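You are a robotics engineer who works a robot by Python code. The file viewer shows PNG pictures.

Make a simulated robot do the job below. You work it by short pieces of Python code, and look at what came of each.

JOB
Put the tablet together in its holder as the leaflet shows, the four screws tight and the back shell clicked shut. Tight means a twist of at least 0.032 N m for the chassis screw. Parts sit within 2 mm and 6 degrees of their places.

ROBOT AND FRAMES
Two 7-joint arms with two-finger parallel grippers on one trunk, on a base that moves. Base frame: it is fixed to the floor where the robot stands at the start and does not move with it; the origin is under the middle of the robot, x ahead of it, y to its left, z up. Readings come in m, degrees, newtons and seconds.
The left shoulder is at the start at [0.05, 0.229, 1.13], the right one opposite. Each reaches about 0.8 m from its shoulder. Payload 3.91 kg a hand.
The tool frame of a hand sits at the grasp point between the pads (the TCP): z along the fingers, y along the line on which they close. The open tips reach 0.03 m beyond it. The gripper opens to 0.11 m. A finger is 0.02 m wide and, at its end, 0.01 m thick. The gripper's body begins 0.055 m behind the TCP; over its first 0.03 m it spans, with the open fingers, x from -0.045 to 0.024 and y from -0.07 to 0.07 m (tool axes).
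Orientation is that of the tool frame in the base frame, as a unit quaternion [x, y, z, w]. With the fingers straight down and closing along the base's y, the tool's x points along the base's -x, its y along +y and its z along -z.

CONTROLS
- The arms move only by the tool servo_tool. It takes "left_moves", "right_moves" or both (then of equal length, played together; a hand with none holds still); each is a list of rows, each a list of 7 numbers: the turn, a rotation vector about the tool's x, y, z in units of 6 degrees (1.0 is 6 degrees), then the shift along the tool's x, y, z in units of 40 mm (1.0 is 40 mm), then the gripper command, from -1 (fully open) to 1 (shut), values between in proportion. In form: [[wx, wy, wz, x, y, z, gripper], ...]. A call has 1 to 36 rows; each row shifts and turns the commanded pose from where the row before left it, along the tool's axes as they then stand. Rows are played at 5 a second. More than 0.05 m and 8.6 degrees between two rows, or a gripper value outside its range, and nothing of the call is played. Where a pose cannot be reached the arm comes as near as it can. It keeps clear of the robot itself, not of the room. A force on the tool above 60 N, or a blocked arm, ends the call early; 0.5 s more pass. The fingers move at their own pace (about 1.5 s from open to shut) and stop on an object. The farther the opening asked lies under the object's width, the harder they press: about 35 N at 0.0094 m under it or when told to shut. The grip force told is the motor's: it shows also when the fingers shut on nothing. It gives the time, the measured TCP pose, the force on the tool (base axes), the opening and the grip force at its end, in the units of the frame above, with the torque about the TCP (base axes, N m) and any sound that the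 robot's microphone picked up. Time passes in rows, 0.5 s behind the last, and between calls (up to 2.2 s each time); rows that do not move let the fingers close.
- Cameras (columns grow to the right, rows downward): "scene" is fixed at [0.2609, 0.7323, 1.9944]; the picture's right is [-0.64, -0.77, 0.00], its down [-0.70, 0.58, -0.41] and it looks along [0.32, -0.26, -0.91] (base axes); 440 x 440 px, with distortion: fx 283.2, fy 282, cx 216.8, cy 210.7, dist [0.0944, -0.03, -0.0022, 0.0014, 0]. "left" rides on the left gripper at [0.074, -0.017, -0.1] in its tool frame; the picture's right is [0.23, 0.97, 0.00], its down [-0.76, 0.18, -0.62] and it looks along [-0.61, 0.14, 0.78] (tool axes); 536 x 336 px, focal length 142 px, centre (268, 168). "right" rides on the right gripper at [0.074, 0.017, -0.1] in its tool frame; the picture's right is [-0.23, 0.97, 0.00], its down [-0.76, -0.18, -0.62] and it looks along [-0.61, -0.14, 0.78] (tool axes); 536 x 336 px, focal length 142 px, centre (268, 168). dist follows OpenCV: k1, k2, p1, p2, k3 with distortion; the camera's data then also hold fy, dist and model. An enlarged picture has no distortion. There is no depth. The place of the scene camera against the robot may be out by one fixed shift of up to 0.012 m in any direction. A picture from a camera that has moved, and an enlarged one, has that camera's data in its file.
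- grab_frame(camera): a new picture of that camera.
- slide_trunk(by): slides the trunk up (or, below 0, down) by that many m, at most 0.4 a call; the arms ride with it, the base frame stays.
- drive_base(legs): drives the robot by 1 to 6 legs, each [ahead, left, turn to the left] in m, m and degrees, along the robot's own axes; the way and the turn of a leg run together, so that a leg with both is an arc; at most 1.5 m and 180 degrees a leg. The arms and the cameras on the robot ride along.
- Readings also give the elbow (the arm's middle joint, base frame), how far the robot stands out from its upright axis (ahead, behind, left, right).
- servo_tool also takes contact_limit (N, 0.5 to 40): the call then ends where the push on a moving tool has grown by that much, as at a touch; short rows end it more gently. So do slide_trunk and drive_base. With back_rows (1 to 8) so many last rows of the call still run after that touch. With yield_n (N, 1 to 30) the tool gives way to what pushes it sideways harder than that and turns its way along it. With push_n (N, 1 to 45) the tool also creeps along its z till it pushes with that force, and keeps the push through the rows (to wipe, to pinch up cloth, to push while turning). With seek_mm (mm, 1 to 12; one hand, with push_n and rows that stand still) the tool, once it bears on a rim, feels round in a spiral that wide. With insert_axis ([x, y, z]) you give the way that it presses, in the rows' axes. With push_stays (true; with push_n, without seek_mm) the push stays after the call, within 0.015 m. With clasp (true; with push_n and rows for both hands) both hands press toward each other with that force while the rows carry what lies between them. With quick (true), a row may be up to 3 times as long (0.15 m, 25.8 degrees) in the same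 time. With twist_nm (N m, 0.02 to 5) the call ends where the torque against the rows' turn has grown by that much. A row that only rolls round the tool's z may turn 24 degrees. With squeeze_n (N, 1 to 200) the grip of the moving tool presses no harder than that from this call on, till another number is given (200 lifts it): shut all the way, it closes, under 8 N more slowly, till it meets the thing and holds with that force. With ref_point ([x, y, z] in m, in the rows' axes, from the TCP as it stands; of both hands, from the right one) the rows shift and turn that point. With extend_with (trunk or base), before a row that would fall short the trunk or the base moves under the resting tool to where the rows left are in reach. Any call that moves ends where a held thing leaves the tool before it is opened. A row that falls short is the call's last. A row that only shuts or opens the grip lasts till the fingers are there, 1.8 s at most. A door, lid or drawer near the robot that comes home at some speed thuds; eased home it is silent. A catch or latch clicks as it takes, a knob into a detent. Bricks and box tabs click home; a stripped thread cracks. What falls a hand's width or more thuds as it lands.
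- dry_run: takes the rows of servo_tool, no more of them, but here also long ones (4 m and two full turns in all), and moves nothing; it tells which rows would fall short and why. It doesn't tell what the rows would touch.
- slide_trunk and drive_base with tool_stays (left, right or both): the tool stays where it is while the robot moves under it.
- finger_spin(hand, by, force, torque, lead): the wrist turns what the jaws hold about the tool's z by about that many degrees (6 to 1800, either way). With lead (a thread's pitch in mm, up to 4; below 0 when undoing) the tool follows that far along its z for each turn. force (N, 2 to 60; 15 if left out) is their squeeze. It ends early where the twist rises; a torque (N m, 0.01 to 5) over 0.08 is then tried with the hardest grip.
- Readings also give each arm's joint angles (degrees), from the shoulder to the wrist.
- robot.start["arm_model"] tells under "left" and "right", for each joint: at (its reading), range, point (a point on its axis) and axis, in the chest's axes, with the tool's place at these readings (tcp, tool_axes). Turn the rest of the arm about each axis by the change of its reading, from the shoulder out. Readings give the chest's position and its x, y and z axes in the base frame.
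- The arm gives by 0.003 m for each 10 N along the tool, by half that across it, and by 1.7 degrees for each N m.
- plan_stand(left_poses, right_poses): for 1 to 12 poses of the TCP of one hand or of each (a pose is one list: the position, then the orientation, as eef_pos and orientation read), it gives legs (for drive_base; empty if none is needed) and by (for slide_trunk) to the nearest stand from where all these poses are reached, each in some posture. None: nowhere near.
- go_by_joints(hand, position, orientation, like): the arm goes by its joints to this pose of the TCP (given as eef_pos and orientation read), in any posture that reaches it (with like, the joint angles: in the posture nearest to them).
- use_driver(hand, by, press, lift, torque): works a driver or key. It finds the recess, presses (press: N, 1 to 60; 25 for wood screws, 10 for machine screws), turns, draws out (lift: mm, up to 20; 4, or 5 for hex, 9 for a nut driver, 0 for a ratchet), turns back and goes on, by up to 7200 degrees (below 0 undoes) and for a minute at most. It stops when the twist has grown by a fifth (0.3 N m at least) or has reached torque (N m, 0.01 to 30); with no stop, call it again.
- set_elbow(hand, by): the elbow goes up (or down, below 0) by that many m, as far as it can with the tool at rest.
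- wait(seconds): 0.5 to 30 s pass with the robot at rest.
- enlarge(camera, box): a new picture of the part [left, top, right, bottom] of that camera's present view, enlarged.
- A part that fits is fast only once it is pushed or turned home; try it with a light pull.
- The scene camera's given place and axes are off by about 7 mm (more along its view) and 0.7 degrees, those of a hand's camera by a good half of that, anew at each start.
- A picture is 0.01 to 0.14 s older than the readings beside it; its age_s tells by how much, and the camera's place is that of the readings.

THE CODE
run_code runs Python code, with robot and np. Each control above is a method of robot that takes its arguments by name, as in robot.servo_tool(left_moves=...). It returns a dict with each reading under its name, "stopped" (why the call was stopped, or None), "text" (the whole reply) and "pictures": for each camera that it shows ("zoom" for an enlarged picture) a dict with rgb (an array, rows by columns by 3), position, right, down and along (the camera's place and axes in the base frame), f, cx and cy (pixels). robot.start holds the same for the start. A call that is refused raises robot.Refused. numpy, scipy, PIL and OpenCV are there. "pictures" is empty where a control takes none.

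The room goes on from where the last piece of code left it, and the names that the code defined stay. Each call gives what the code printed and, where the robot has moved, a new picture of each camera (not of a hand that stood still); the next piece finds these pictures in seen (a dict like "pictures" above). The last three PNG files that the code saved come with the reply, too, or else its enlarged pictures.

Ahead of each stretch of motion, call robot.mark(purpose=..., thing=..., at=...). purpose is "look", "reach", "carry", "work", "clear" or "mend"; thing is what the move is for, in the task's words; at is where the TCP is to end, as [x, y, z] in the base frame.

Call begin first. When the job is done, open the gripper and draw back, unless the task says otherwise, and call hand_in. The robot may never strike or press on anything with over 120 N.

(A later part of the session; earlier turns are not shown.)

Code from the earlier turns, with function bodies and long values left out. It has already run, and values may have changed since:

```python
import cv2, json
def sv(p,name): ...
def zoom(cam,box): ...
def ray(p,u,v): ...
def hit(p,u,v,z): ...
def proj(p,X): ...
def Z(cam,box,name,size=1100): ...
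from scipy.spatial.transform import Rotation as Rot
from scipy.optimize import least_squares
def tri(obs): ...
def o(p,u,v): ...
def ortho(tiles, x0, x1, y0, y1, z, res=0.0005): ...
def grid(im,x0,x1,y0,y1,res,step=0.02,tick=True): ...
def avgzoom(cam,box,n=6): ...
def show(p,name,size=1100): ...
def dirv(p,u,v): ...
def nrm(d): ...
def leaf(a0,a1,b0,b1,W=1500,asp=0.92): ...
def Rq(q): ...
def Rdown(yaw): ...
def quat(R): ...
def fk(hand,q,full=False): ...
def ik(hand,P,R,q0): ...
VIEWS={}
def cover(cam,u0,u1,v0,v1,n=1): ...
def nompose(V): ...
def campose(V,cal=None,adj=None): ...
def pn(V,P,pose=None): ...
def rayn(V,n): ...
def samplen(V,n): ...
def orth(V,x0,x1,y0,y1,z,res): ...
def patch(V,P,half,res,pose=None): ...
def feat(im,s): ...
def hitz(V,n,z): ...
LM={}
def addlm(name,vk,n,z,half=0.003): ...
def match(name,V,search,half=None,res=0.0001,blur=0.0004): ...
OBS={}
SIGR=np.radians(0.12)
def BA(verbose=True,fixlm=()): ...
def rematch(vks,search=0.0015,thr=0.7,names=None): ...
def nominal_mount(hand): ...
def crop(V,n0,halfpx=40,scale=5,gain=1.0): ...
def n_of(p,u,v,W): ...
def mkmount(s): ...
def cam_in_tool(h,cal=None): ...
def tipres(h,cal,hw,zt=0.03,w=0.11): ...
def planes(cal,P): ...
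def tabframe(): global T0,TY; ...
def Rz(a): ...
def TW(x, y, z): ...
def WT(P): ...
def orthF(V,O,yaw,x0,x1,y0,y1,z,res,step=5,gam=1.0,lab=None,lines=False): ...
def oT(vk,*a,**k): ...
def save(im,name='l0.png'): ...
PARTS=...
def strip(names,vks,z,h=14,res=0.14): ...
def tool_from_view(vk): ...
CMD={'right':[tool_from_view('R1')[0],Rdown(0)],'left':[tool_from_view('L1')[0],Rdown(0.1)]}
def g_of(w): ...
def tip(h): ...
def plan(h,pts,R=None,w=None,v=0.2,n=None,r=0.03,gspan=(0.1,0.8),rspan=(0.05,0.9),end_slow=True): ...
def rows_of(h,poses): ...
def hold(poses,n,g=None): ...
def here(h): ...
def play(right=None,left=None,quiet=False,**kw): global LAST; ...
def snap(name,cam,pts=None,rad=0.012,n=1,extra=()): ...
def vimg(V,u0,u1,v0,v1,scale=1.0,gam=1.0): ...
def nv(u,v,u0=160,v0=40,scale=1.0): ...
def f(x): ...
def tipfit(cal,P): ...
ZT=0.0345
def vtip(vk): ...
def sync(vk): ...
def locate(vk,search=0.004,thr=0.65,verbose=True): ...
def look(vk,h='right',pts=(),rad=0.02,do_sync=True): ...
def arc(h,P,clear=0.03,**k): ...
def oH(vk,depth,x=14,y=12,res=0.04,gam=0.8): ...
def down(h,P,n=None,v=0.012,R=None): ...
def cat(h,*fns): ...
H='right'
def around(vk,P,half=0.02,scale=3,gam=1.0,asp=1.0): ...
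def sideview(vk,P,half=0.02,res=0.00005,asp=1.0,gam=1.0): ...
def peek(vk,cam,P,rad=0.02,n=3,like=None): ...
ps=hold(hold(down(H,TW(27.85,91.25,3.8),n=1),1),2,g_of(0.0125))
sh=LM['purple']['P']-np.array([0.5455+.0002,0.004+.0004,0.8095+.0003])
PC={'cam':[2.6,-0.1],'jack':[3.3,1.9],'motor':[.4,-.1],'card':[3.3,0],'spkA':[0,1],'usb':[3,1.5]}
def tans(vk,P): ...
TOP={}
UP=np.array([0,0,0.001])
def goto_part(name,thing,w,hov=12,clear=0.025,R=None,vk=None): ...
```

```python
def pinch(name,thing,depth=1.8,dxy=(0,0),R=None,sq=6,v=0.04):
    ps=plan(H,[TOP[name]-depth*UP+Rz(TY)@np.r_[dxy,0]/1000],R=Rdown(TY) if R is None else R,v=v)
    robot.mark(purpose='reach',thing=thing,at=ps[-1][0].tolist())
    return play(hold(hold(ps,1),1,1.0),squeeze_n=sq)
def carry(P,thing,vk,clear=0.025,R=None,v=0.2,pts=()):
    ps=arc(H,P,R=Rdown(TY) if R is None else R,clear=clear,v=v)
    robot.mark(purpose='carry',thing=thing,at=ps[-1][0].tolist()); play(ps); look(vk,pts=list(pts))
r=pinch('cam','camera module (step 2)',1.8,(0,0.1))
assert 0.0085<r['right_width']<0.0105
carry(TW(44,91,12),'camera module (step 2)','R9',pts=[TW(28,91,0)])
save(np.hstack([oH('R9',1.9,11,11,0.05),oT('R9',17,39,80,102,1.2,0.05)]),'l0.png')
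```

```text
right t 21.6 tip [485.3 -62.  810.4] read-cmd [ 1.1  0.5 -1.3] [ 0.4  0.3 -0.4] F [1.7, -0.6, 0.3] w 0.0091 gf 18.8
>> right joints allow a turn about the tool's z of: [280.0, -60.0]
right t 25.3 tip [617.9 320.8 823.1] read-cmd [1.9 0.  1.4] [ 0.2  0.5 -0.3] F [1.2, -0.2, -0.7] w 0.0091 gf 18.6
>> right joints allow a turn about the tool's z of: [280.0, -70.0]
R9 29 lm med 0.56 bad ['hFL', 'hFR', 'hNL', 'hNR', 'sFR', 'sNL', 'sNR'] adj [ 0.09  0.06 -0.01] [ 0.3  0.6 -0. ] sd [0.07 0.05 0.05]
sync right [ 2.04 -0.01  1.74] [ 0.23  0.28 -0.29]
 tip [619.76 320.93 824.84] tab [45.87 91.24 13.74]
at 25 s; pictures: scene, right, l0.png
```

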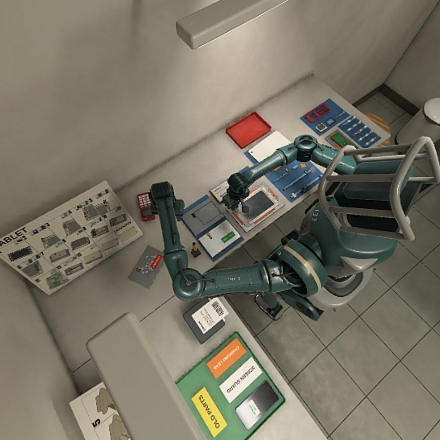

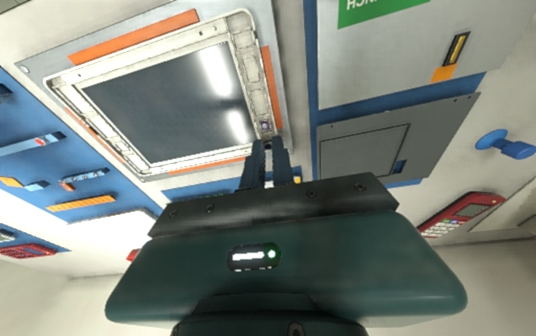

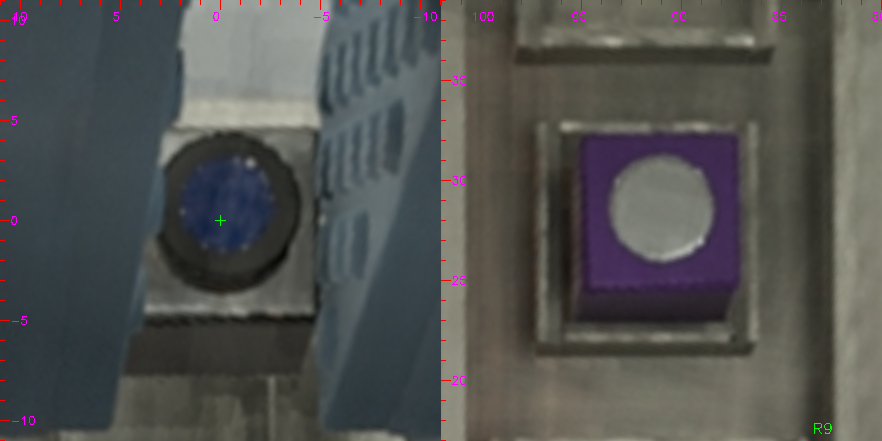

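```python
FR=['hFL','hFR','hNL','hNR','sFL','sFR','sNL','sNR']
FT={k:WT(LM[k]['P']) for k in FR}
for k in FR: LM[k]['Pref']=LM[k]['P'].copy()
print({k:v.round(2) for k,v in FT.items()})
def match(name,V,search,half=None,res=0.0001,blur=0.0004):
    L=LM[name]; half=half or L['half']; Vr=VIEWS[L['ref']]
    P=L['P']; Pr=hitz(Vr,L['n'],P[2])
    R,c=campose(V)
    if (P-c)@R[:,2]<0.03: return None
    key=(half,res,round(P[2],5))
    if L.get('tk')!=key: 
        T,m1=patch(Vr,Pr,half,res); L['T']=feat(T,blur/res); L['tm']=m1.mean(); L['tk']=key
    I,m2=patch(V,P,half+search,res); k=int(round(search/res))
    if L['tm']<0.99 or m2[k:-k,k:-k].mean()<0.99: return None
    s=cv2.matchTemplate(feat(I,blur/res),L['T'],cv2.TM_CCOEFF_NORMED)
    i,j=np.unravel_index(s.argmax(),s.shape)
    if i in(0,s.shape[0]-1) or j in(0,s.shape[1]-1): return None
    di=(s[i-1,j]-s[i+1,j])/(2*(s[i-1,j]-2*s[i,j]+s[i+1,j])); dj=(s[i,j-1]-s[i,j+1])/(2*(s[i,j-1]-2*s[i,j]+s[i,j+1]))
    Q=P-np.array([(i+di-k)*res,(j+dj-k)*res,0]); return pn(V,Q),float(s[i,j]),Q
def locate(vk,search=0.004,thr=0.65,verbose=True,update=True):
    global T0,TY
    V=VIEWS[vk]; V['adj']=np.zeros(6); names=[k for k in LM if not LM[k].get('gone') and 'sd' in LM[k]]; x=np.zeros(9)
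    for it,sr in enumerate((search,0.0015)):
        ob=[]
        for k in names:
            m=match(k,V,sr); OBS.pop((k,vk),None)
            if m and m[1]>thr: ob.append((k,m[0]))
        if len(ob)<3: print('too few landmarks',len(ob)); return
        P0=np.array([LM[k]['P'] for k,n in ob]); N=np.array([n for k,n in ob]); fr=np.array([k in FT for k,n in ob])
        def f(a,raw=False):
            P=P0.copy(); P[fr]=(P[fr]-T0)@Rz(np.degrees(a[8])).T+T0+[a[6],a[7],0]
            R,c=campose(V,None,a[:6]); dist=(P-c)@R[:,2]
            e=(pn(V,P,(R,c))-N)*(1700 if V['cam']=='scene' else 850); sg=np.sqrt(0.3**2+(0.00008*850/dist)**2)[:,None]
            if raw: return e
            e=e/sg; s=np.linalg.norm(e,axis=1,keepdims=True)+1e-9; e=e/s*np.sqrt(4*np.log1p(s*s/4))
            return np.r_[e.ravel(),a[:3]/SIGR,a[3:6]/0.001,a[6:8]/0.0005,a[8]/0.004]
        s=least_squares(f,x,x_scale=1e-3); x=s.x; V['adj']=x[:6].copy()
    e=np.linalg.norm(f(x,True),axis=1)
    for (k,n),ee in zip(ob,e):
        if ee<1.5 and k not in FT: OBS[(k,vk)]=n
    upd=update and fr.sum()>=3
    if verbose: print(vk,len(ob),'lm med',np.median(e).round(2),'bad',[k for (k,n),ee in zip(ob,e) if ee>=1.5],'frame',fr.sum(),(x[6:8]*1000).round(2),np.degrees(x[8]).round(2),'updated' if upd else '')
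    if upd:
        T0=T0+[x[6],x[7],0]; TY=TY+np.degrees(x[8])
        for k in FT: LM[k]['P']=TW(*FT[k])
for vk in('R5','R6','R7'): locate(vk,update=False)
locate('R9')
CMD['right'][1]=Rot.from_rotvec(np.radians([0.02,-0.26,0.10])).as_matrix()@CMD['right'][1]
def sync(vk,gain=0.12):
    h=VIEWS[vk]['cam']; P,R=tool_from_view(vk); t=P+R[:,2]*ZT; d=(t-tip(h))*1000
    e=Rot.from_matrix(R@CMD[h][1].T).as_rotvec(); print('sync',h,d.round(2),np.degrees(e).round(2))
    Rn=Rot.from_rotvec(e*gain).as_matrix()@CMD[h][1]; CMD[h]=[t-Rn[:,2]*ZT,Rn]
sync('R9',0); print(WT(tip(H)),TY)
save(np.zeros((8,8,3),np.uint8))
```

```text
{'hFL': array([ 5.483e+01,  6.010e+01, -5.000e-02]), 'hFR': array([ 54.66, -60.  ,  -0.08]), 'hNL': array([-54.71,  60.09,   0.07]), 'hNR': array([-5.478e+01, -6.019e+01,  5.000e-02]), 'sFL': array([46.06, 77.75, -3.42]), 'sFR': array([ 47.15, -73.96,  -3.27]), 'sNL': array([-46.24,  77.79,  -3.3 ]), 'sNR': array([-46.12, -74.06,  -3.15])}
R5 32 lm med 0.37 bad [] frame 6 [-0.02  0.  ] 0.02 
R6 30 lm med 0.25 bad ['g1'] frame 6 [0.14 0.27] 0.01 
R7 31 lm med 0.32 bad ['g1'] frame 6 [0.21 0.39] 0.04 
R9 29 lm med 0.32 bad [] frame 7 [0.21 0.37] 0.04 updated
sync right [-0.13  0.05 -0.03] [-0.03  0.24 -0.1 ]
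[45.765852   90.8914544  13.71163298] -3.490289827149034
at 25 s; pictures: l0.png
```

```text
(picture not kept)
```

```python
def release(P,w,rise=4,R=None,v=0.03):
    a=tip(H); P=np.array(P)
    ps=cat(H,lambda:hold(plan(H,[[P[0],P[1],(a[2]+P[2])/2],P],R=Rdown(TY) if R is None else R,v=v,r=0.004),2),lambda:hold(here(H),2,g_of(w))[1:],lambda:plan(H,[P+rise*UP],n=2))
    return play(ps)
r=release(TW(44.1,91.1,3.4),0.0145)
look('R10',pts=[TW(28,91,0)])
save(oT('R10',20,54,80,102,2.5,0.05),'l0.png')
```

```text
right t 27.8 tip [618.1 321.3 818.5] read-cmd [-0.  -1.5  0.9] [ 0.1 -0.   0.2] F [0.1, 0.0, 0.2] w 0.014 gf 0.1
>> right joints allow a turn about the tool's z of: [280.0, -70.0]
R10 27 lm med 0.32 bad [] frame 6 [-0.02 -0.01] 0.0 updated
sync right [-0.03 -0.07  0.19] [ 0.06  0.03 -0.09]
 tip [618.1  321.23 818.69] tab [44.1  91.04  7.59]
at 28 s; pictures: scene, right, l0.png
```

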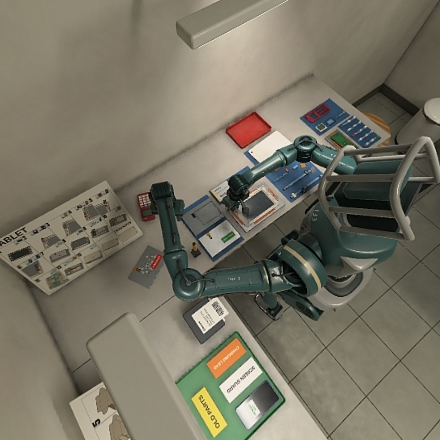

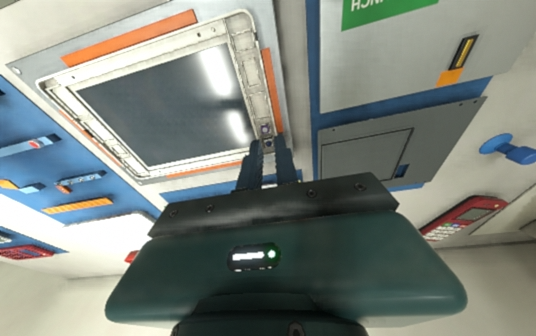

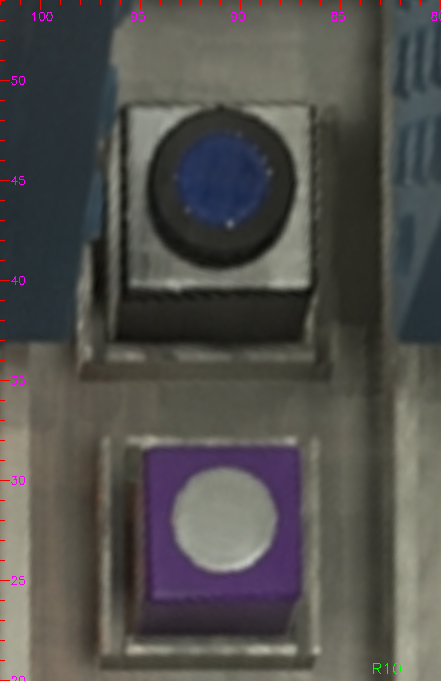

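```python
def press(P,thing,f=10,n=4,pre=None):
    ps=plan(H,(pre or [])+[P],w=0.0,v=0.06,r=0.006,gspan=(0,0.5))
    robot.mark(purpose='work',thing=thing,at=ps[-1][0].tolist()); play(ps,quiet=True)
    r=play(here(H)*n,push_n=f); return r
r=press(TW(44,89,5.6),'camera module (step 2)')
look('R11',pts=[TW(28,91,0)])
print(r['right_torque'])
save(oT('R11',20,54,80,102,2.5,0.05),'l0.png')
```

```text
>> right joints allow a turn about the tool's z of: [280.0, -70.0]
right t 29.5 tip [617.9 319.2 816.7] read-cmd [ 0.6 -2.3 -1.2] [0.1 0.2 0.1] F [-0.2, -2.6, 12.3] w 0.0 gf 20.0
>> right joints allow a turn about the tool's z of: [280.0, -70.0]
R11 28 lm med 0.37 bad [] frame 7 [0.04 0.02] -0.01 updated
sync right [ 0.39 -0.01 -0.53] [ 0.14 -0.07 -0.09]
 tip [618.27 319.19 816.17] tab [44.33 89.    5.07]
[-0.05, 0.01, 0.0]
at 30 s; pictures: scene, right, l0.png
```

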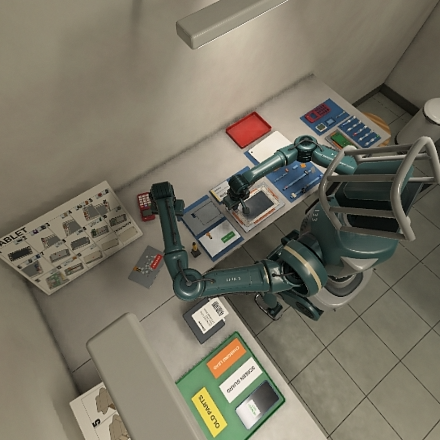

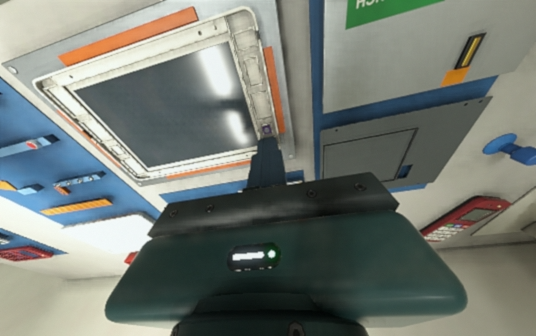

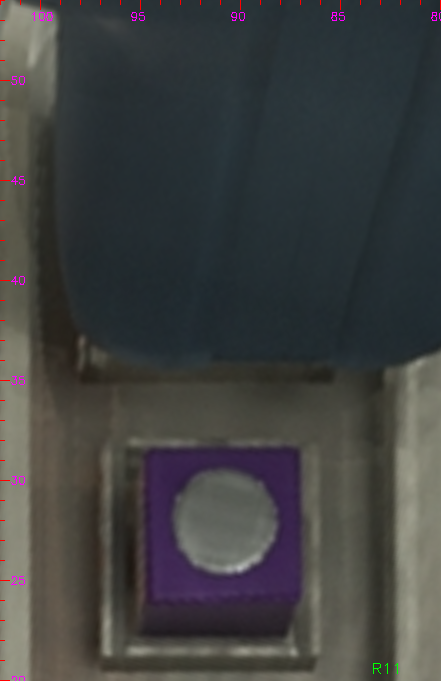

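```python
r=press(TW(25,88.7,5.0),'purple module (step 2)',pre=[TW(44.3,89,11),TW(25,88.7,11)],n=5)
look('R12',pts=[TW(28,91,0)])
print(r['right_torque'])
peek('Lx','left',TW(40,91,0),like='L2')
save(oT('Lx',20,54,80,102,2.5,0.05),'l0.png')
```

```text
>> right joints allow a turn about the tool's z of: [280.0, -80.0]
right t 31.9 tip [599.  320.1 816.1] read-cmd [-2.   0.9 -1.8] [ 0.2 -0.  -0.2] F [-0.7, -1.7, 10.3] w 0.0 gf 19.5
>> right joints allow a turn about the tool's z of: [280.0, -80.0]
R12 34 lm med 0.42 bad ['g3'] frame 6 [-0.29 -0.03] 0.11 updated
sync right [-0.39 -0.03 -1.9 ] [ 0.1  -0.15 -0.14]
 tip [598.57 320.04 814.2 ] tab [25.08 88.65  3.1 ]
[-0.05, 0.02, 0.01]
at 32 s; pictures: scene, right, l0.png
```

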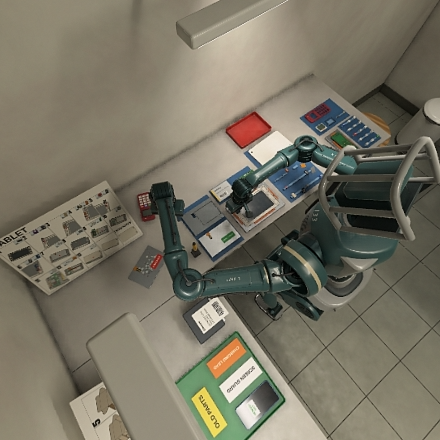

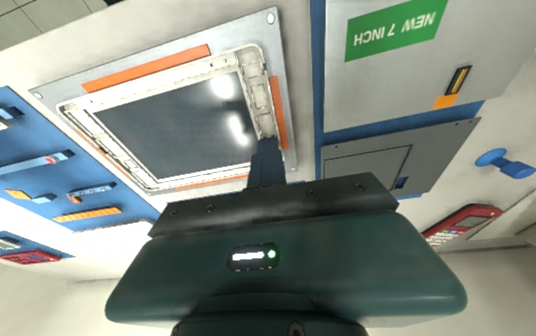

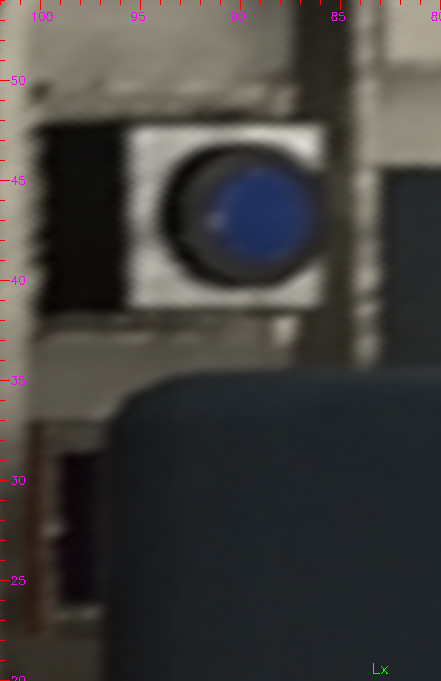

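```python
goto_part('card','card reader (step 3)',0.023,vk='R13',hov=13)
snap('L3','left',[TW(x,91,0) for x in(-40,0,40)]); locate('L3',update=False); peek('Sx','scene',TW(28,91,0),n=8); locate('Sx',update=False)
save(np.hstack([oT(v,20,54,80,102,2.5,0.05) for v in('L3','Sx')]+[orthF(VIEWS['R13'],TOP['card'],TY,-17,17,-11,11,0,0.05)]),'l0.png'); print(tans('L3',TW(28,91,0)),tans('Sx',TW(28,91,0)))
```

```text
right t 34.9 tip [493.   63.9 825. ] read-cmd [-0.7 -1.8 -4.9] [ 0.   0.2 -0.1] F [-0.1, 0.8, -0.1] w 0.0227 gf 0.0
>> right joints allow a turn about the tool's z of: [270.0, -90.0]
R13 16 lm med 0.56 bad ['mM3', 'jackp'] frame 6 [-0.02 -0.13] 0.02 updated
sync right [-0.09 -0.65 -4.61] [ 0.04 -0.07 -0.12]
 tip [492.88  63.22 820.39] tab [ -65.32 -173.8     9.28]
L3 39 lm med 0.22 bad ['mM2', 'g4'] frame 6 [0.01 0.06] -0.01 
Sx 25 lm med 0.12 bad [] frame 4 [0.04 0.09] -0.04 
[-0.03 -1.06] [ 0.31 -0.34]
at 35 s; pictures: scene, right, l0.png
```

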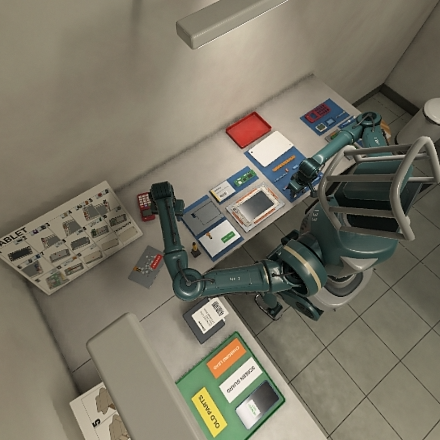

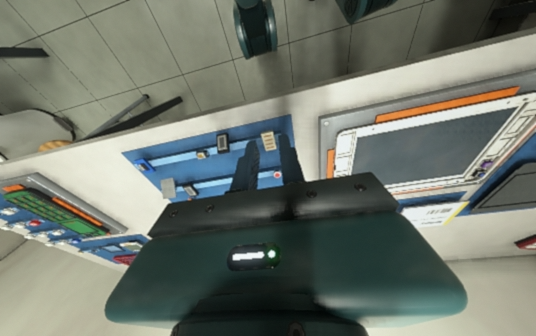

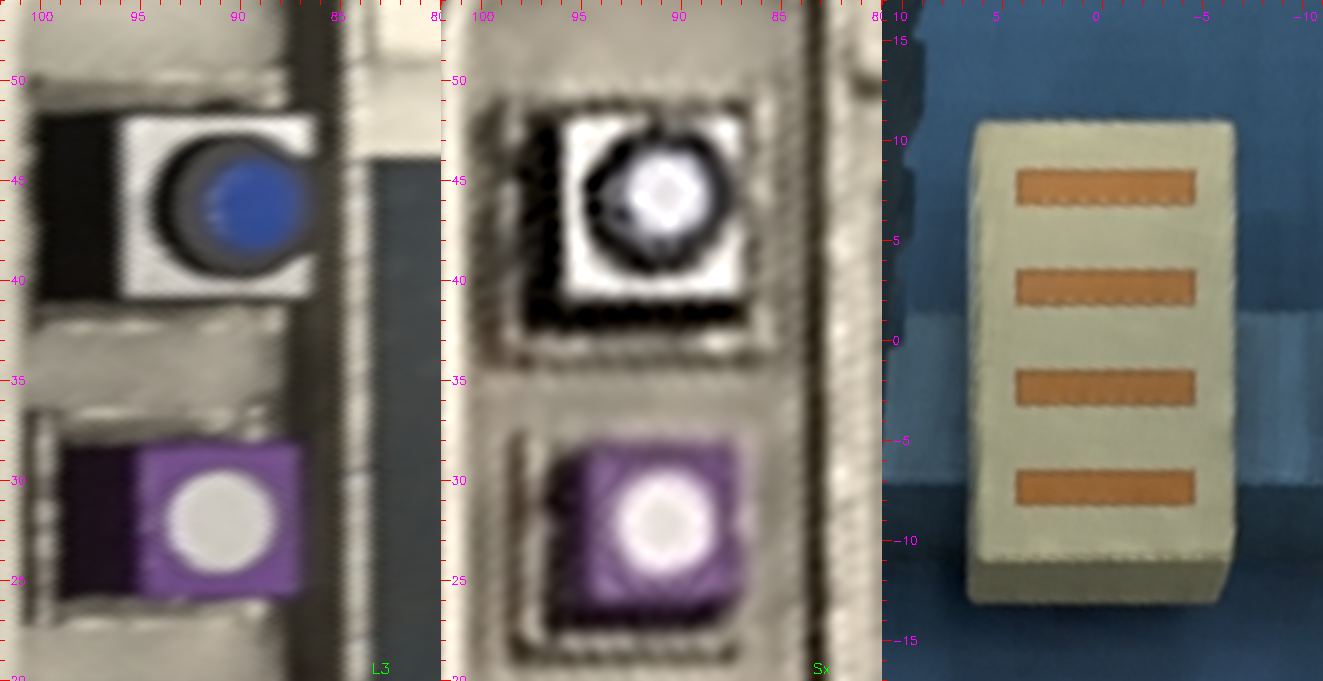

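```python
peek('Rx','right',TW(36,91,0),like='R13',n=4)
print(tans('Rx',TW(36,91,0)))
save(np.hstack([oT('Rx',20,54,75,112,2.5,0.05),cv2.resize(sideview('Rx',TW(36,91,0),0.02,0.00005,0.85),(800,681))]),'l0.png')
```

```text
[1.21 1.7 ]
at 35 s; pictures: l0.png
```

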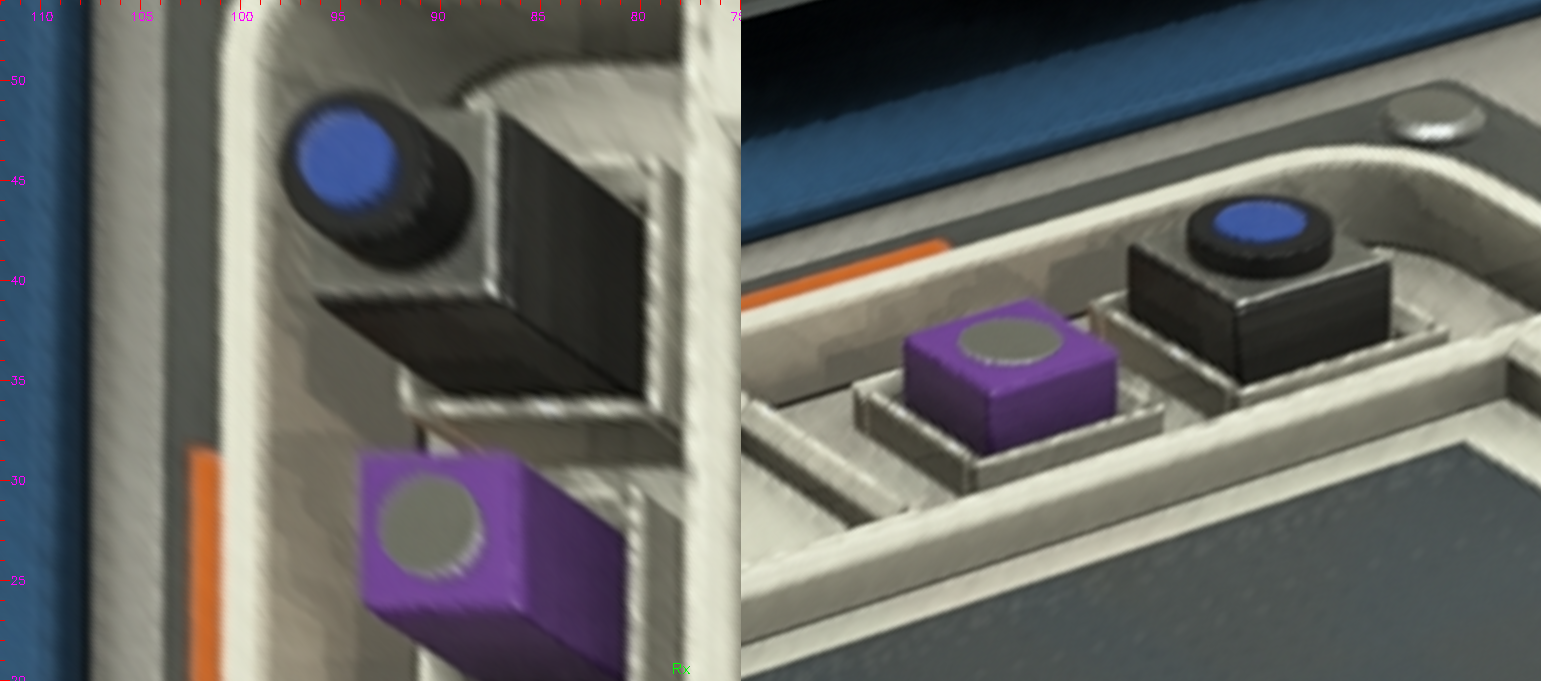

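```python
r=pinch('card','card reader (step 3)',1.6,(0,-0.1))
assert 0.012<r['right_width']<0.014
LM['card1']['gone']=LM['card4']['gone']=True; LM['jackp']['gone']=True
carry(TW(5,91,12),'card reader (step 3)','R14')
save(oH('R14',1.6,16,11,0.05),'l0.png')
```

```text
right t 36.7 tip [493.   63.8 810.4] read-cmd [-0.6 -0.2 -0.5] [ 0.   0.2 -0.1] F [-0.4, -0.5, -1.5] w 0.0125 gf 7.5
>> right joints allow a turn about the tool's z of: [270.0, -90.0]
right t 39.5 tip [578.6 323.4 823.1] read-cmd [ 0.4  1.3 -0.9] [ 0.   0.2 -0.1] F [0.5, 0.9, 0.0] w 0.0124 gf 6.4
>> right joints allow a turn about the tool's z of: [270.0, -80.0]
R14 33 lm med 0.28 bad ['mL4', 'd3'] frame 7 [0.   0.07] -0.03 updated
sync right [ 0.98  1.16 -0.47] [-0.01 -0.02 -0.16]
 tip [579.59 324.6  822.63] tab [ 5.85 92.15 11.53]
at 40 s; pictures: scene, right, l0.png
```

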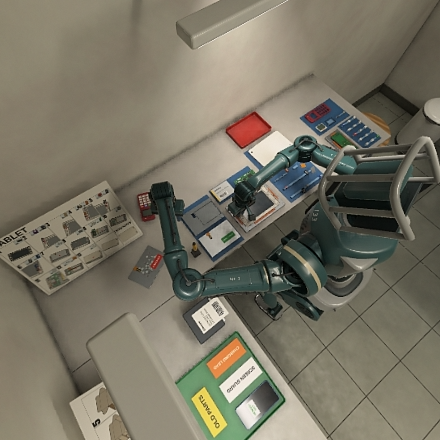

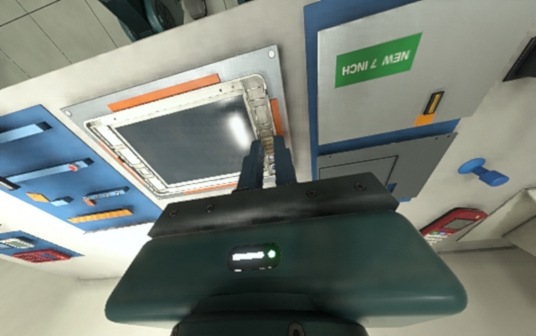

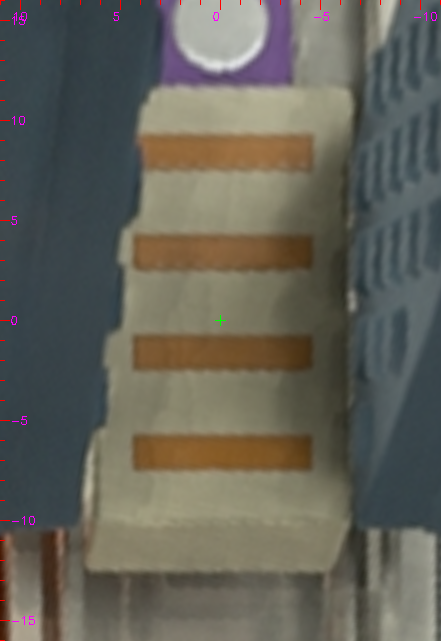

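```python
r=release(TW(4.3,91.1,3.4),0.0175)
look('R15'); a=oT('R15',-12,22,80,102,2.3,0.05)
save(a,'l0.png')
```

```text
right t 41.7 tip [578.  323.6 818.5] read-cmd [-3.2 -2.  -0.2] [ 0.   0.2 -0. ] F [0.0, -0.1, 0.3] w 0.0173 gf 0.1
>> right joints allow a turn about the tool's z of: [270.0, -80.0]
R15 33 lm med 0.31 bad ['d3'] frame 7 [0.03 0.01] -0.01 updated
sync right [-0.57 -1.13  0.11] [ 0.   -0.06 -0.16]
 tip [577.4  322.52 818.61] tab [ 3.75 89.93  7.51]
at 42 s; pictures: scene, right, l0.png
```

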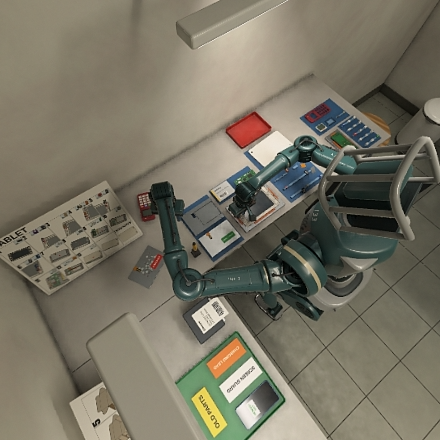

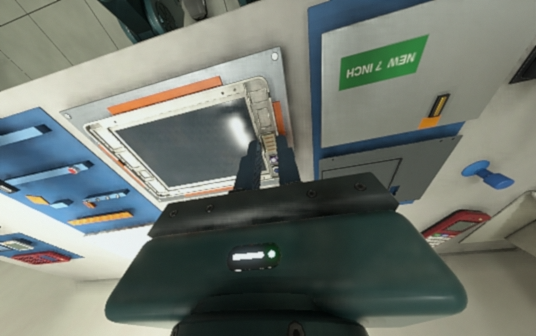

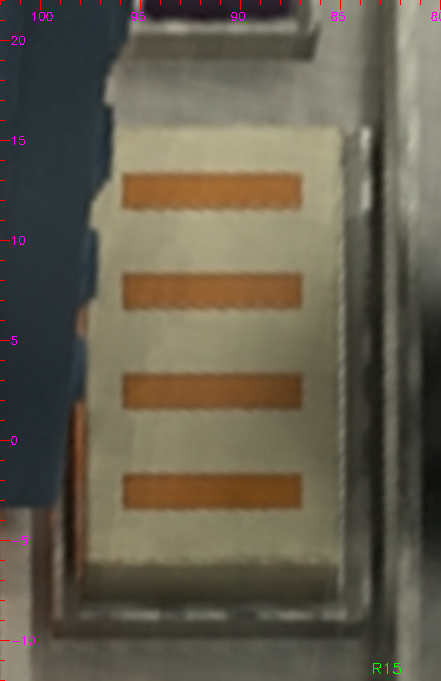

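```python
goto_part('jack','earphone jack (step 4)',0.022,vk='R16',hov=12)
Po=LM['orange']['P'].copy(); print(Po*1000,[tans(v,Po) for v in('R2','R1','L1')])
save(np.hstack([orthF(VIEWS[v],Po,TY,-22,22,-12,26,0,0.08,lab=v) for v in('R2','R1','L1')]),'l0.png')
save(orthF(VIEWS['R16'],TOP['jack'],TY,-9,9,-12,12,0,0.05),'l1.png')
```

```text
right t 45.0 tip [487.9 -20.3 824.2] read-cmd [ 0.9 -1.8  2. ] [ 0.   0.2 -0. ] F [0.5, -0.1, 0.3] w 0.0215 gf 0.0
>> right joints allow a turn about the tool's z of: [280.0, -70.0]
R16 14 lm med 0.46 bad ['mM3', 'sFR', 'sNR'] frame 5 [-0.01  0.07] 0.0 updated
sync right [ 0.02 -0.76  1.14] [ 0.03  0.07 -0.06]
 tip [487.88 -21.03 825.34] tab [ -65.21 -258.4    14.23]
[611.12979817 -16.18974229 802.12934507] [array([ 0.88, -0.19]), array([ 0.2 , -0.45]), array([ 0.34, -0.97])]
at 45 s; pictures: scene, right, l0.png, l1.png
```

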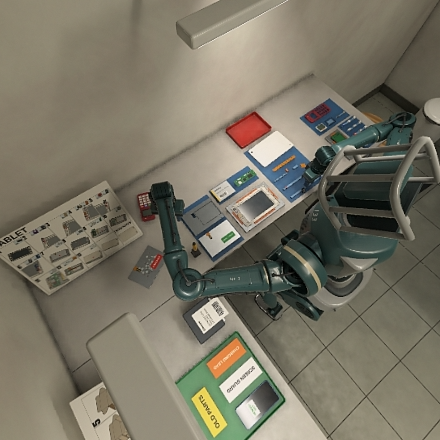

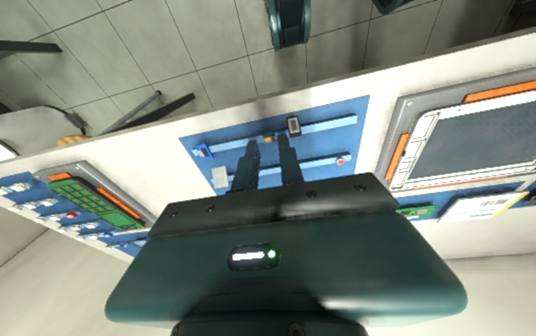

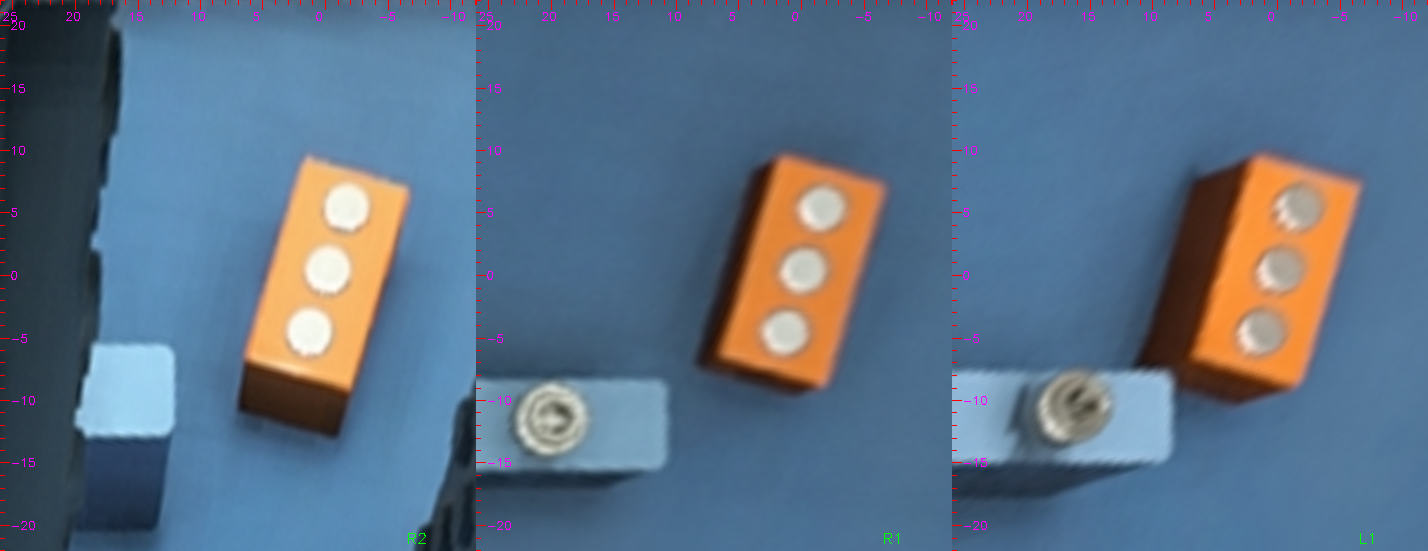

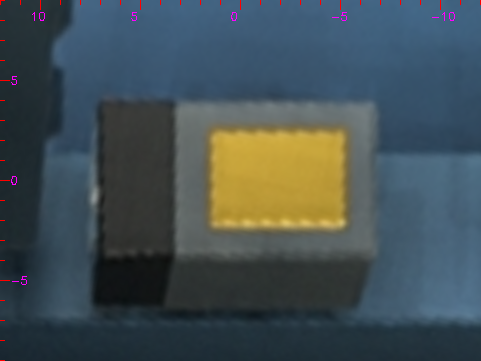

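```python
TOP['orange']=Po+Rz(TY)@np.array([.3,-.1,-.3])/1000
Ps=np.array([0.484,0.009,0.808])
peek('Rx','right',Ps,like='R16',n=2); peek('Lx','left',Ps,like='L3',n=3)
vs=('R2','R1','R0','Rx')
print([tans(v,Ps) for v in vs])
save(np.hstack([orthF(VIEWS[v],Ps,TY,-16,16,-14,14,0,0.07,lab=v,gam=0.6) for v in vs]),'l0.png')
```

```text
[array([ 0.09, -0.09]), array([-0.14, -0.41]), array([0.39, 0.2 ]), array([0.45, 0.08])]
at 45 s; pictures: l0.png
```

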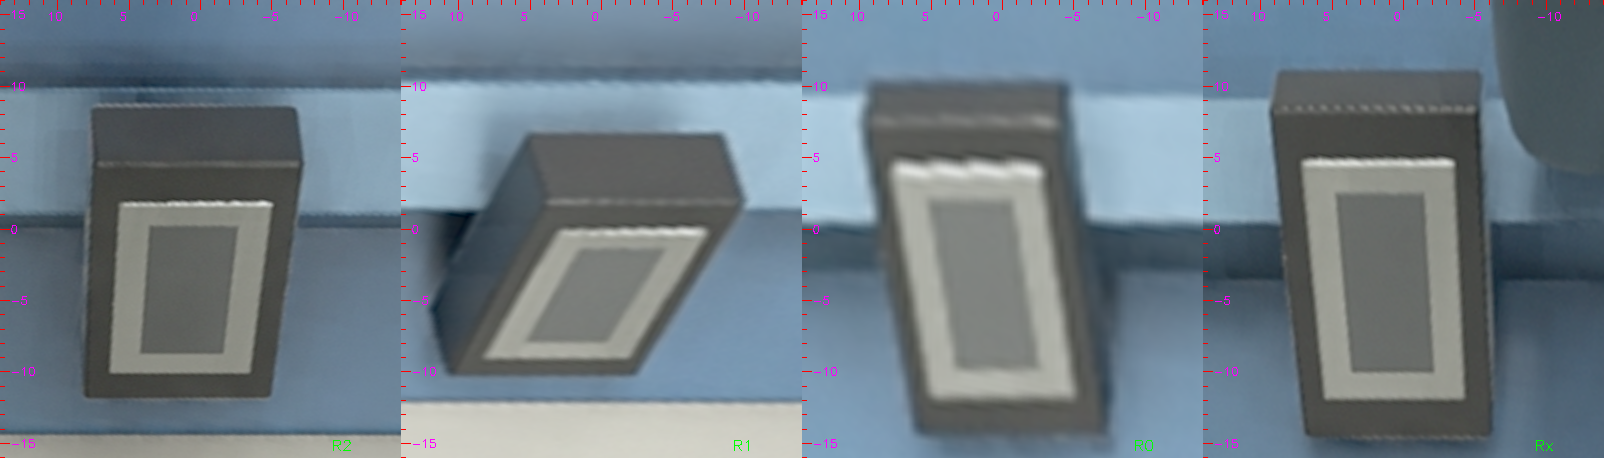

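```python
def tri2(items):
    A=np.zeros((3,3));b=np.zeros(3);L=[]
    for vk,P in items:
        c=campose(VIEWS[vk])[1]; d=(P-c); dist=np.linalg.norm(d); d/=dist; w=(0.2/dist/(1 if VIEWS[vk]['cam']!='scene' else 0.5))**2
        M=np.eye(3)-np.outer(d,d);A+=w*M;b+=w*M@c;L.append((M,c))
    X=np.linalg.solve(A,b); return X,[round(float(np.linalg.norm(M@(X-c))*1000),2) for M,c in L]
def px(O,yaw,x1,y1,res,col,row,z=0): return O+Rz(yaw)@np.array([x1-row*res,y1-col*res,z])/1000
cs={'R2':[(96,164),(303,163),(85,396),(271,396)],'R1':[(145,203),(343,201),(47,374),(236,374)],'R0':[(66,121),(266,121),(115,434),(306,432)],'Rx':[(69,109),(277,108),(105,437),(288,436)]}
SPB=[]
for i in range(4):
    X,e=tri2([(v,px(Ps,TY,16,14,0.07,*cs[v][i])) for v in cs]); SPB.append(X); print((X*1000).round(2),((X-TOP['jack'])@Rz(TY)*1000).round(2),e)
SPB=np.array(SPB); ax=(SPB[0]+SPB[1]-SPB[2]-SPB[3])/2; print(np.linalg.norm(ax),np.degrees(np.arcsin(ax[2]/np.linalg.norm(ax))),np.degrees(np.arctan2(ax[1],ax[0])))
Psh=np.array([0.532,-0.106,0.807]); peek('Rx','right',Psh,like='R16',n=2)
print([tans(v,Psh) for v in vs])
save(np.hstack([orthF(VIEWS[v],Psh,TY,-24,24,-20,20,0,0.1,lab=v) for v in vs]),'l0.png')
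```

```text
[487.76  16.48 818.01] [-2.29 36.68  5.81] [0.03, 0.18, 0.53, 0.06]
[487.06   2.9  817.86] [-2.18 23.08  5.66] [0.05, 0.21, 0.53, 0.07]
[472.89  17.39 799.64] [-17.18  36.71 -12.56] [0.03, 0.15, 0.14, 0.05]
[472.09   3.81 799.87] [-17.18  23.1  -12.33] [0.06, 0.01, 0.22, 0.1]
0.023533849185443212 50.574847319508294 -3.5026169959857576
[array([ 0.44, -0.8 ]), array([ 0.  , -0.71]), array([ 0.54, -0.11]), array([ 0.8 , -0.64])]
at 45 s; pictures: l0.png
```

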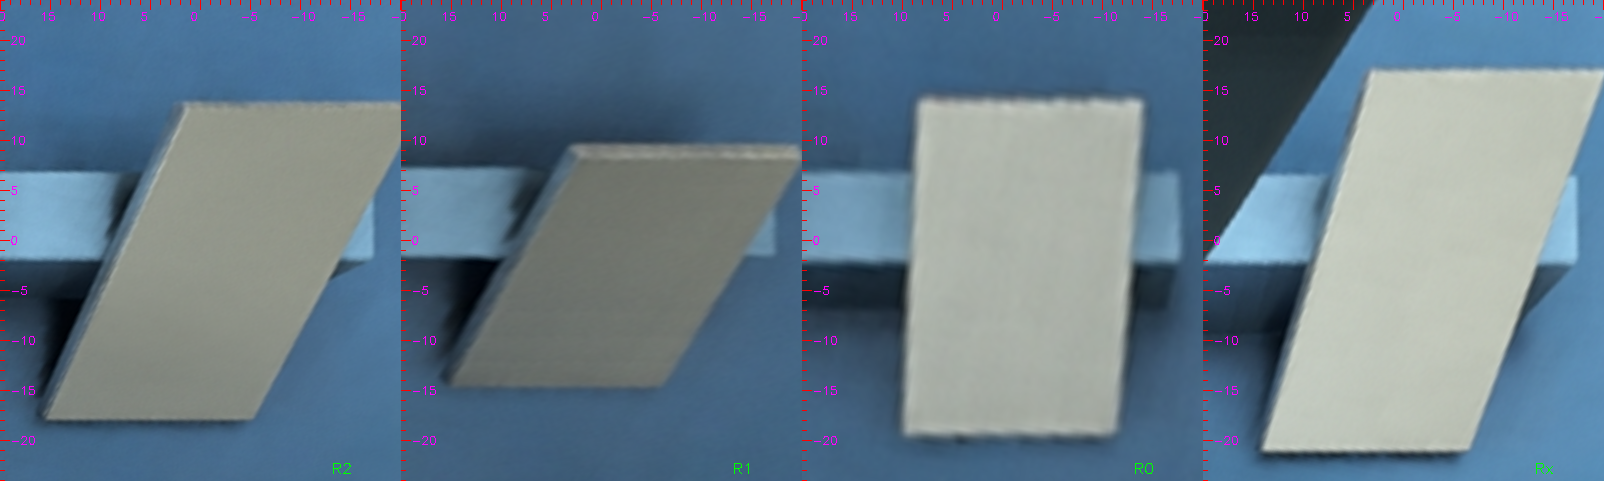

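```python
def pinch(name,thing,depth=1.8,dxy=(0,0),R=None,sq=6,v=0.04,w=None):
    ps=plan(H,[TOP[name]-depth*UP+Rz(TY)@np.r_[dxy,0]/1000],R=Rdown(TY) if R is None else R,v=v,w=w,gspan=(0,0.3))
    robot.mark(purpose='reach',thing=thing,at=ps[-1][0].tolist())
    return play(hold(hold(ps,1),1,1.0),squeeze_n=sq)
r=pinch('jack','earphone jack (step 4)',1.8,(0,0.2),w=0.018)
assert 0.0125<r['right_width']<0.015
carry(TW(-44,91,11),'earphone jack (step 4)','R17')
save(oH('R17',1.8,12,11,0.05),'l0.png')
```

```text
right t 46.5 tip [487.9 -20.1 810.4] read-cmd [ 0.  -0.6  0. ] [ 0.   0.2 -0. ] F [0.0, 0.1, 0.2] w 0.0136 gf 7.7
>> right joints allow a turn about the tool's z of: [280.0, -70.0]
right t 49.9 tip [529.8 326.5 822.1] read-cmd [-1.2  0.8 -0.1] [ 0.   0.2 -0. ] F [0.4, -0.9, -0.1] w 0.0135 gf 6.9
>> right joints allow a turn about the tool's z of: [260.0, -90.0]
R17 23 lm med 0.34 bad ['mL3'] frame 3 [ 0.02 -0.06] -0.0 updated
sync right [-0.22  1.56 -0.28] [-0.01  0.07 -0.08]
 tip [529.57 328.06 821.82] tab [-44.34  92.61  10.72]
at 50 s; pictures: scene, right, l0.png
```

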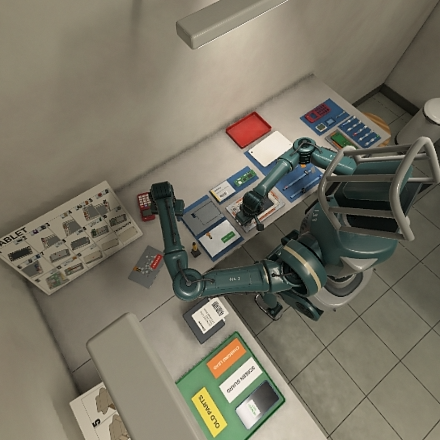

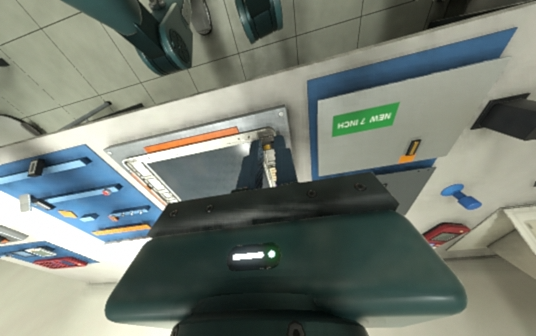

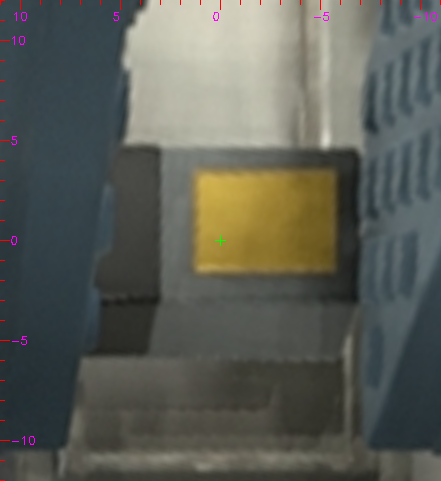

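```python
r=release(TW(-44.75,91.65,3.4),0.018)
look('R18'); save(oT('R18',-56,-32,79,103,2.5,0.05),'l0.png')
```

```text
right t 52.1 tip [529.1 327.1 818.5] read-cmd [-1.5 -0.   0.6] [ 0.   0.2 -0. ] F [0.1, -1.4, 1.1] w 0.0185 gf 0.1
>> right joints allow a turn about the tool's z of: [260.0, -90.0]
R18 23 lm med 0.35 bad ['mL3', 'f1'] frame 3 [-0.06 -0.32] 0.11 updated
sync right [-0.29 -0.19 -0.16] [ 0.02  0.03 -0.09]
 tip [528.81 326.94 818.34] tab [-44.81  91.86   7.24]
at 52 s; pictures: scene, right, l0.png
```

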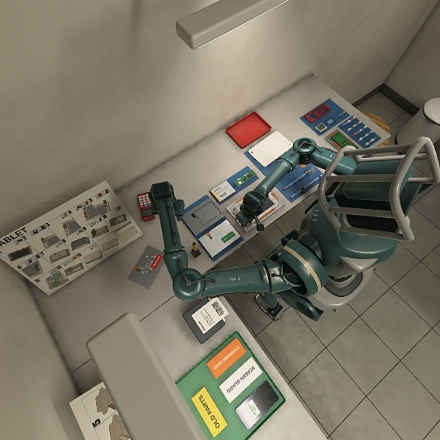

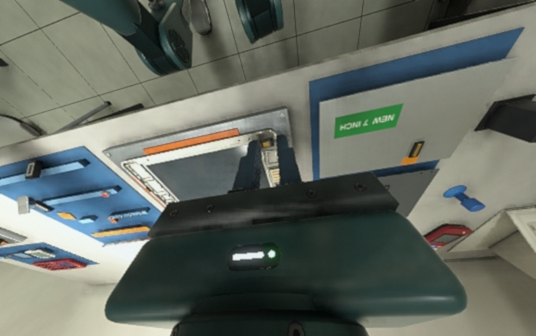

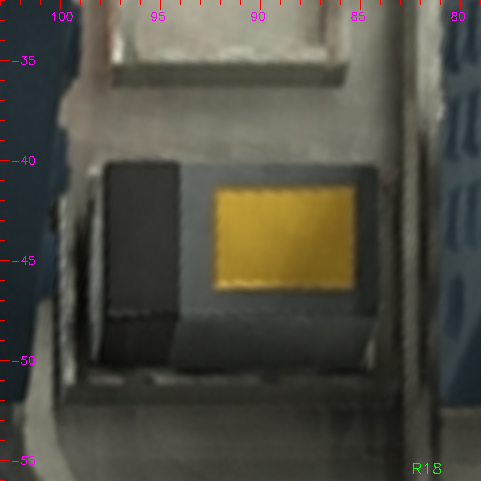

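```python
YO=-3.5-16.3
TOP['orangeG']=TOP['orange']+Rz(YO)@np.array([2.2,0,0])/1000
goto_part('orangeG','orange key module (step 4)',0.016,vk='R19',hov=16,R=Rdown(YO),clear=0.02)
save(orthF(VIEWS['R19'],TOP['orange'],YO,-24,14,-14,24,0,0.06),'l0.png')
```

```text
right t 55.4 tip [613.5 -17.1 817.8] read-cmd [-0.6 -1.2  0.4] [ 0.1  0.5 -0. ] F [0.0, -0.1, -0.1] w 0.0157 gf 0.0
>> right joints allow a turn about the tool's z of: [270.0, -70.0]
R19 16 lm med 0.59 bad ['mM4', 'o7', 'motor'] frame 2 [-0.14  0.34] 0.2 
sync right [ 0.3  -0.63  0.4 ] [0.16 0.26 0.08]
 tip [613.79 -17.69 818.23] tab [  59.84 -247.32    7.13]
at 55 s; pictures: scene, right, l0.png
```

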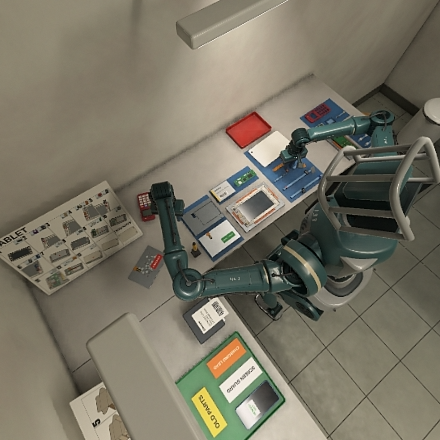

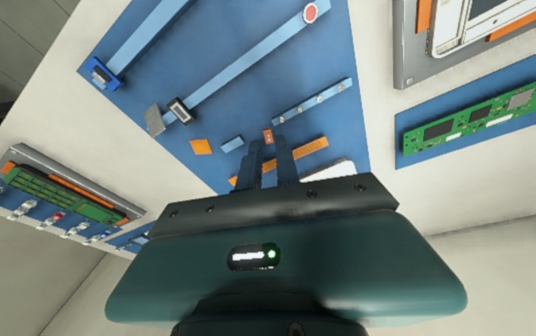

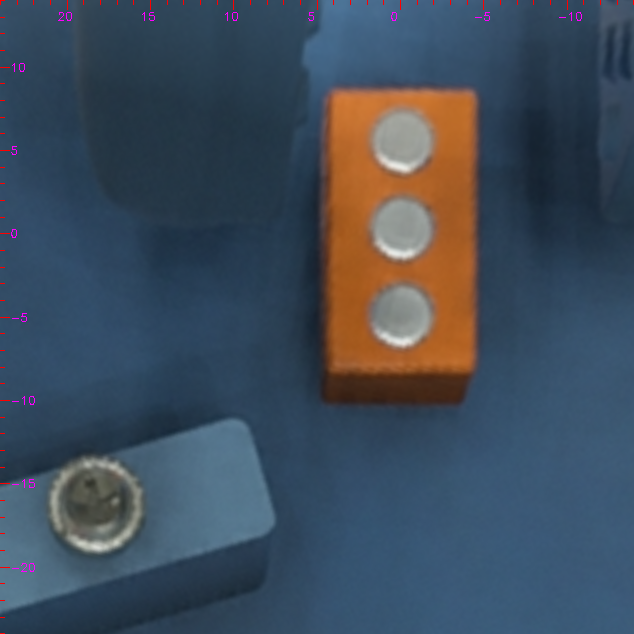

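```python
r=pinch('orangeG','orange key module (step 4)',1.7,(0,0),R=Rdown(YO))
assert 0.0078<r['right_width']<0.0098
LM['orange']['gone']=True
carry(TW(-23+2.2,90.6,11),'orange key module (step 4)','R20',clear=0.02)
save(oH('R20',1.7,14,11,0.05),'l0.png')
```

```text
right t 57.2 tip [613.5 -17.1 800.1] read-cmd [ 0.   0.6 -0.3] [-0.1  0.  -0. ] F [0.2, 0.1, 0.3] w 0.0085 gf 19.9
>> right joints allow a turn about the tool's z of: [290.0, -70.0]
right t 60.6 tip [552.7 324.3 822.1] read-cmd [-1.9 -0.3 -0.8] [0.1 0.1 0.1] F [-0.8, 0.6, -0.6] w 0.0085 gf 19.2
>> right joints allow a turn about the tool's z of: [270.0, -90.0]
R20 29 lm med 0.36 bad ['o6', 'd3'] frame 6 [ 0.04 -0.06] -0.03 updated
sync right [-0.86  1.25 -0.78] [ 0.11 -0.05 -0.01]
 tip [551.84 325.55 821.32] tab [-21.83  91.84  10.22]
at 61 s; pictures: scene, right, l0.png
```

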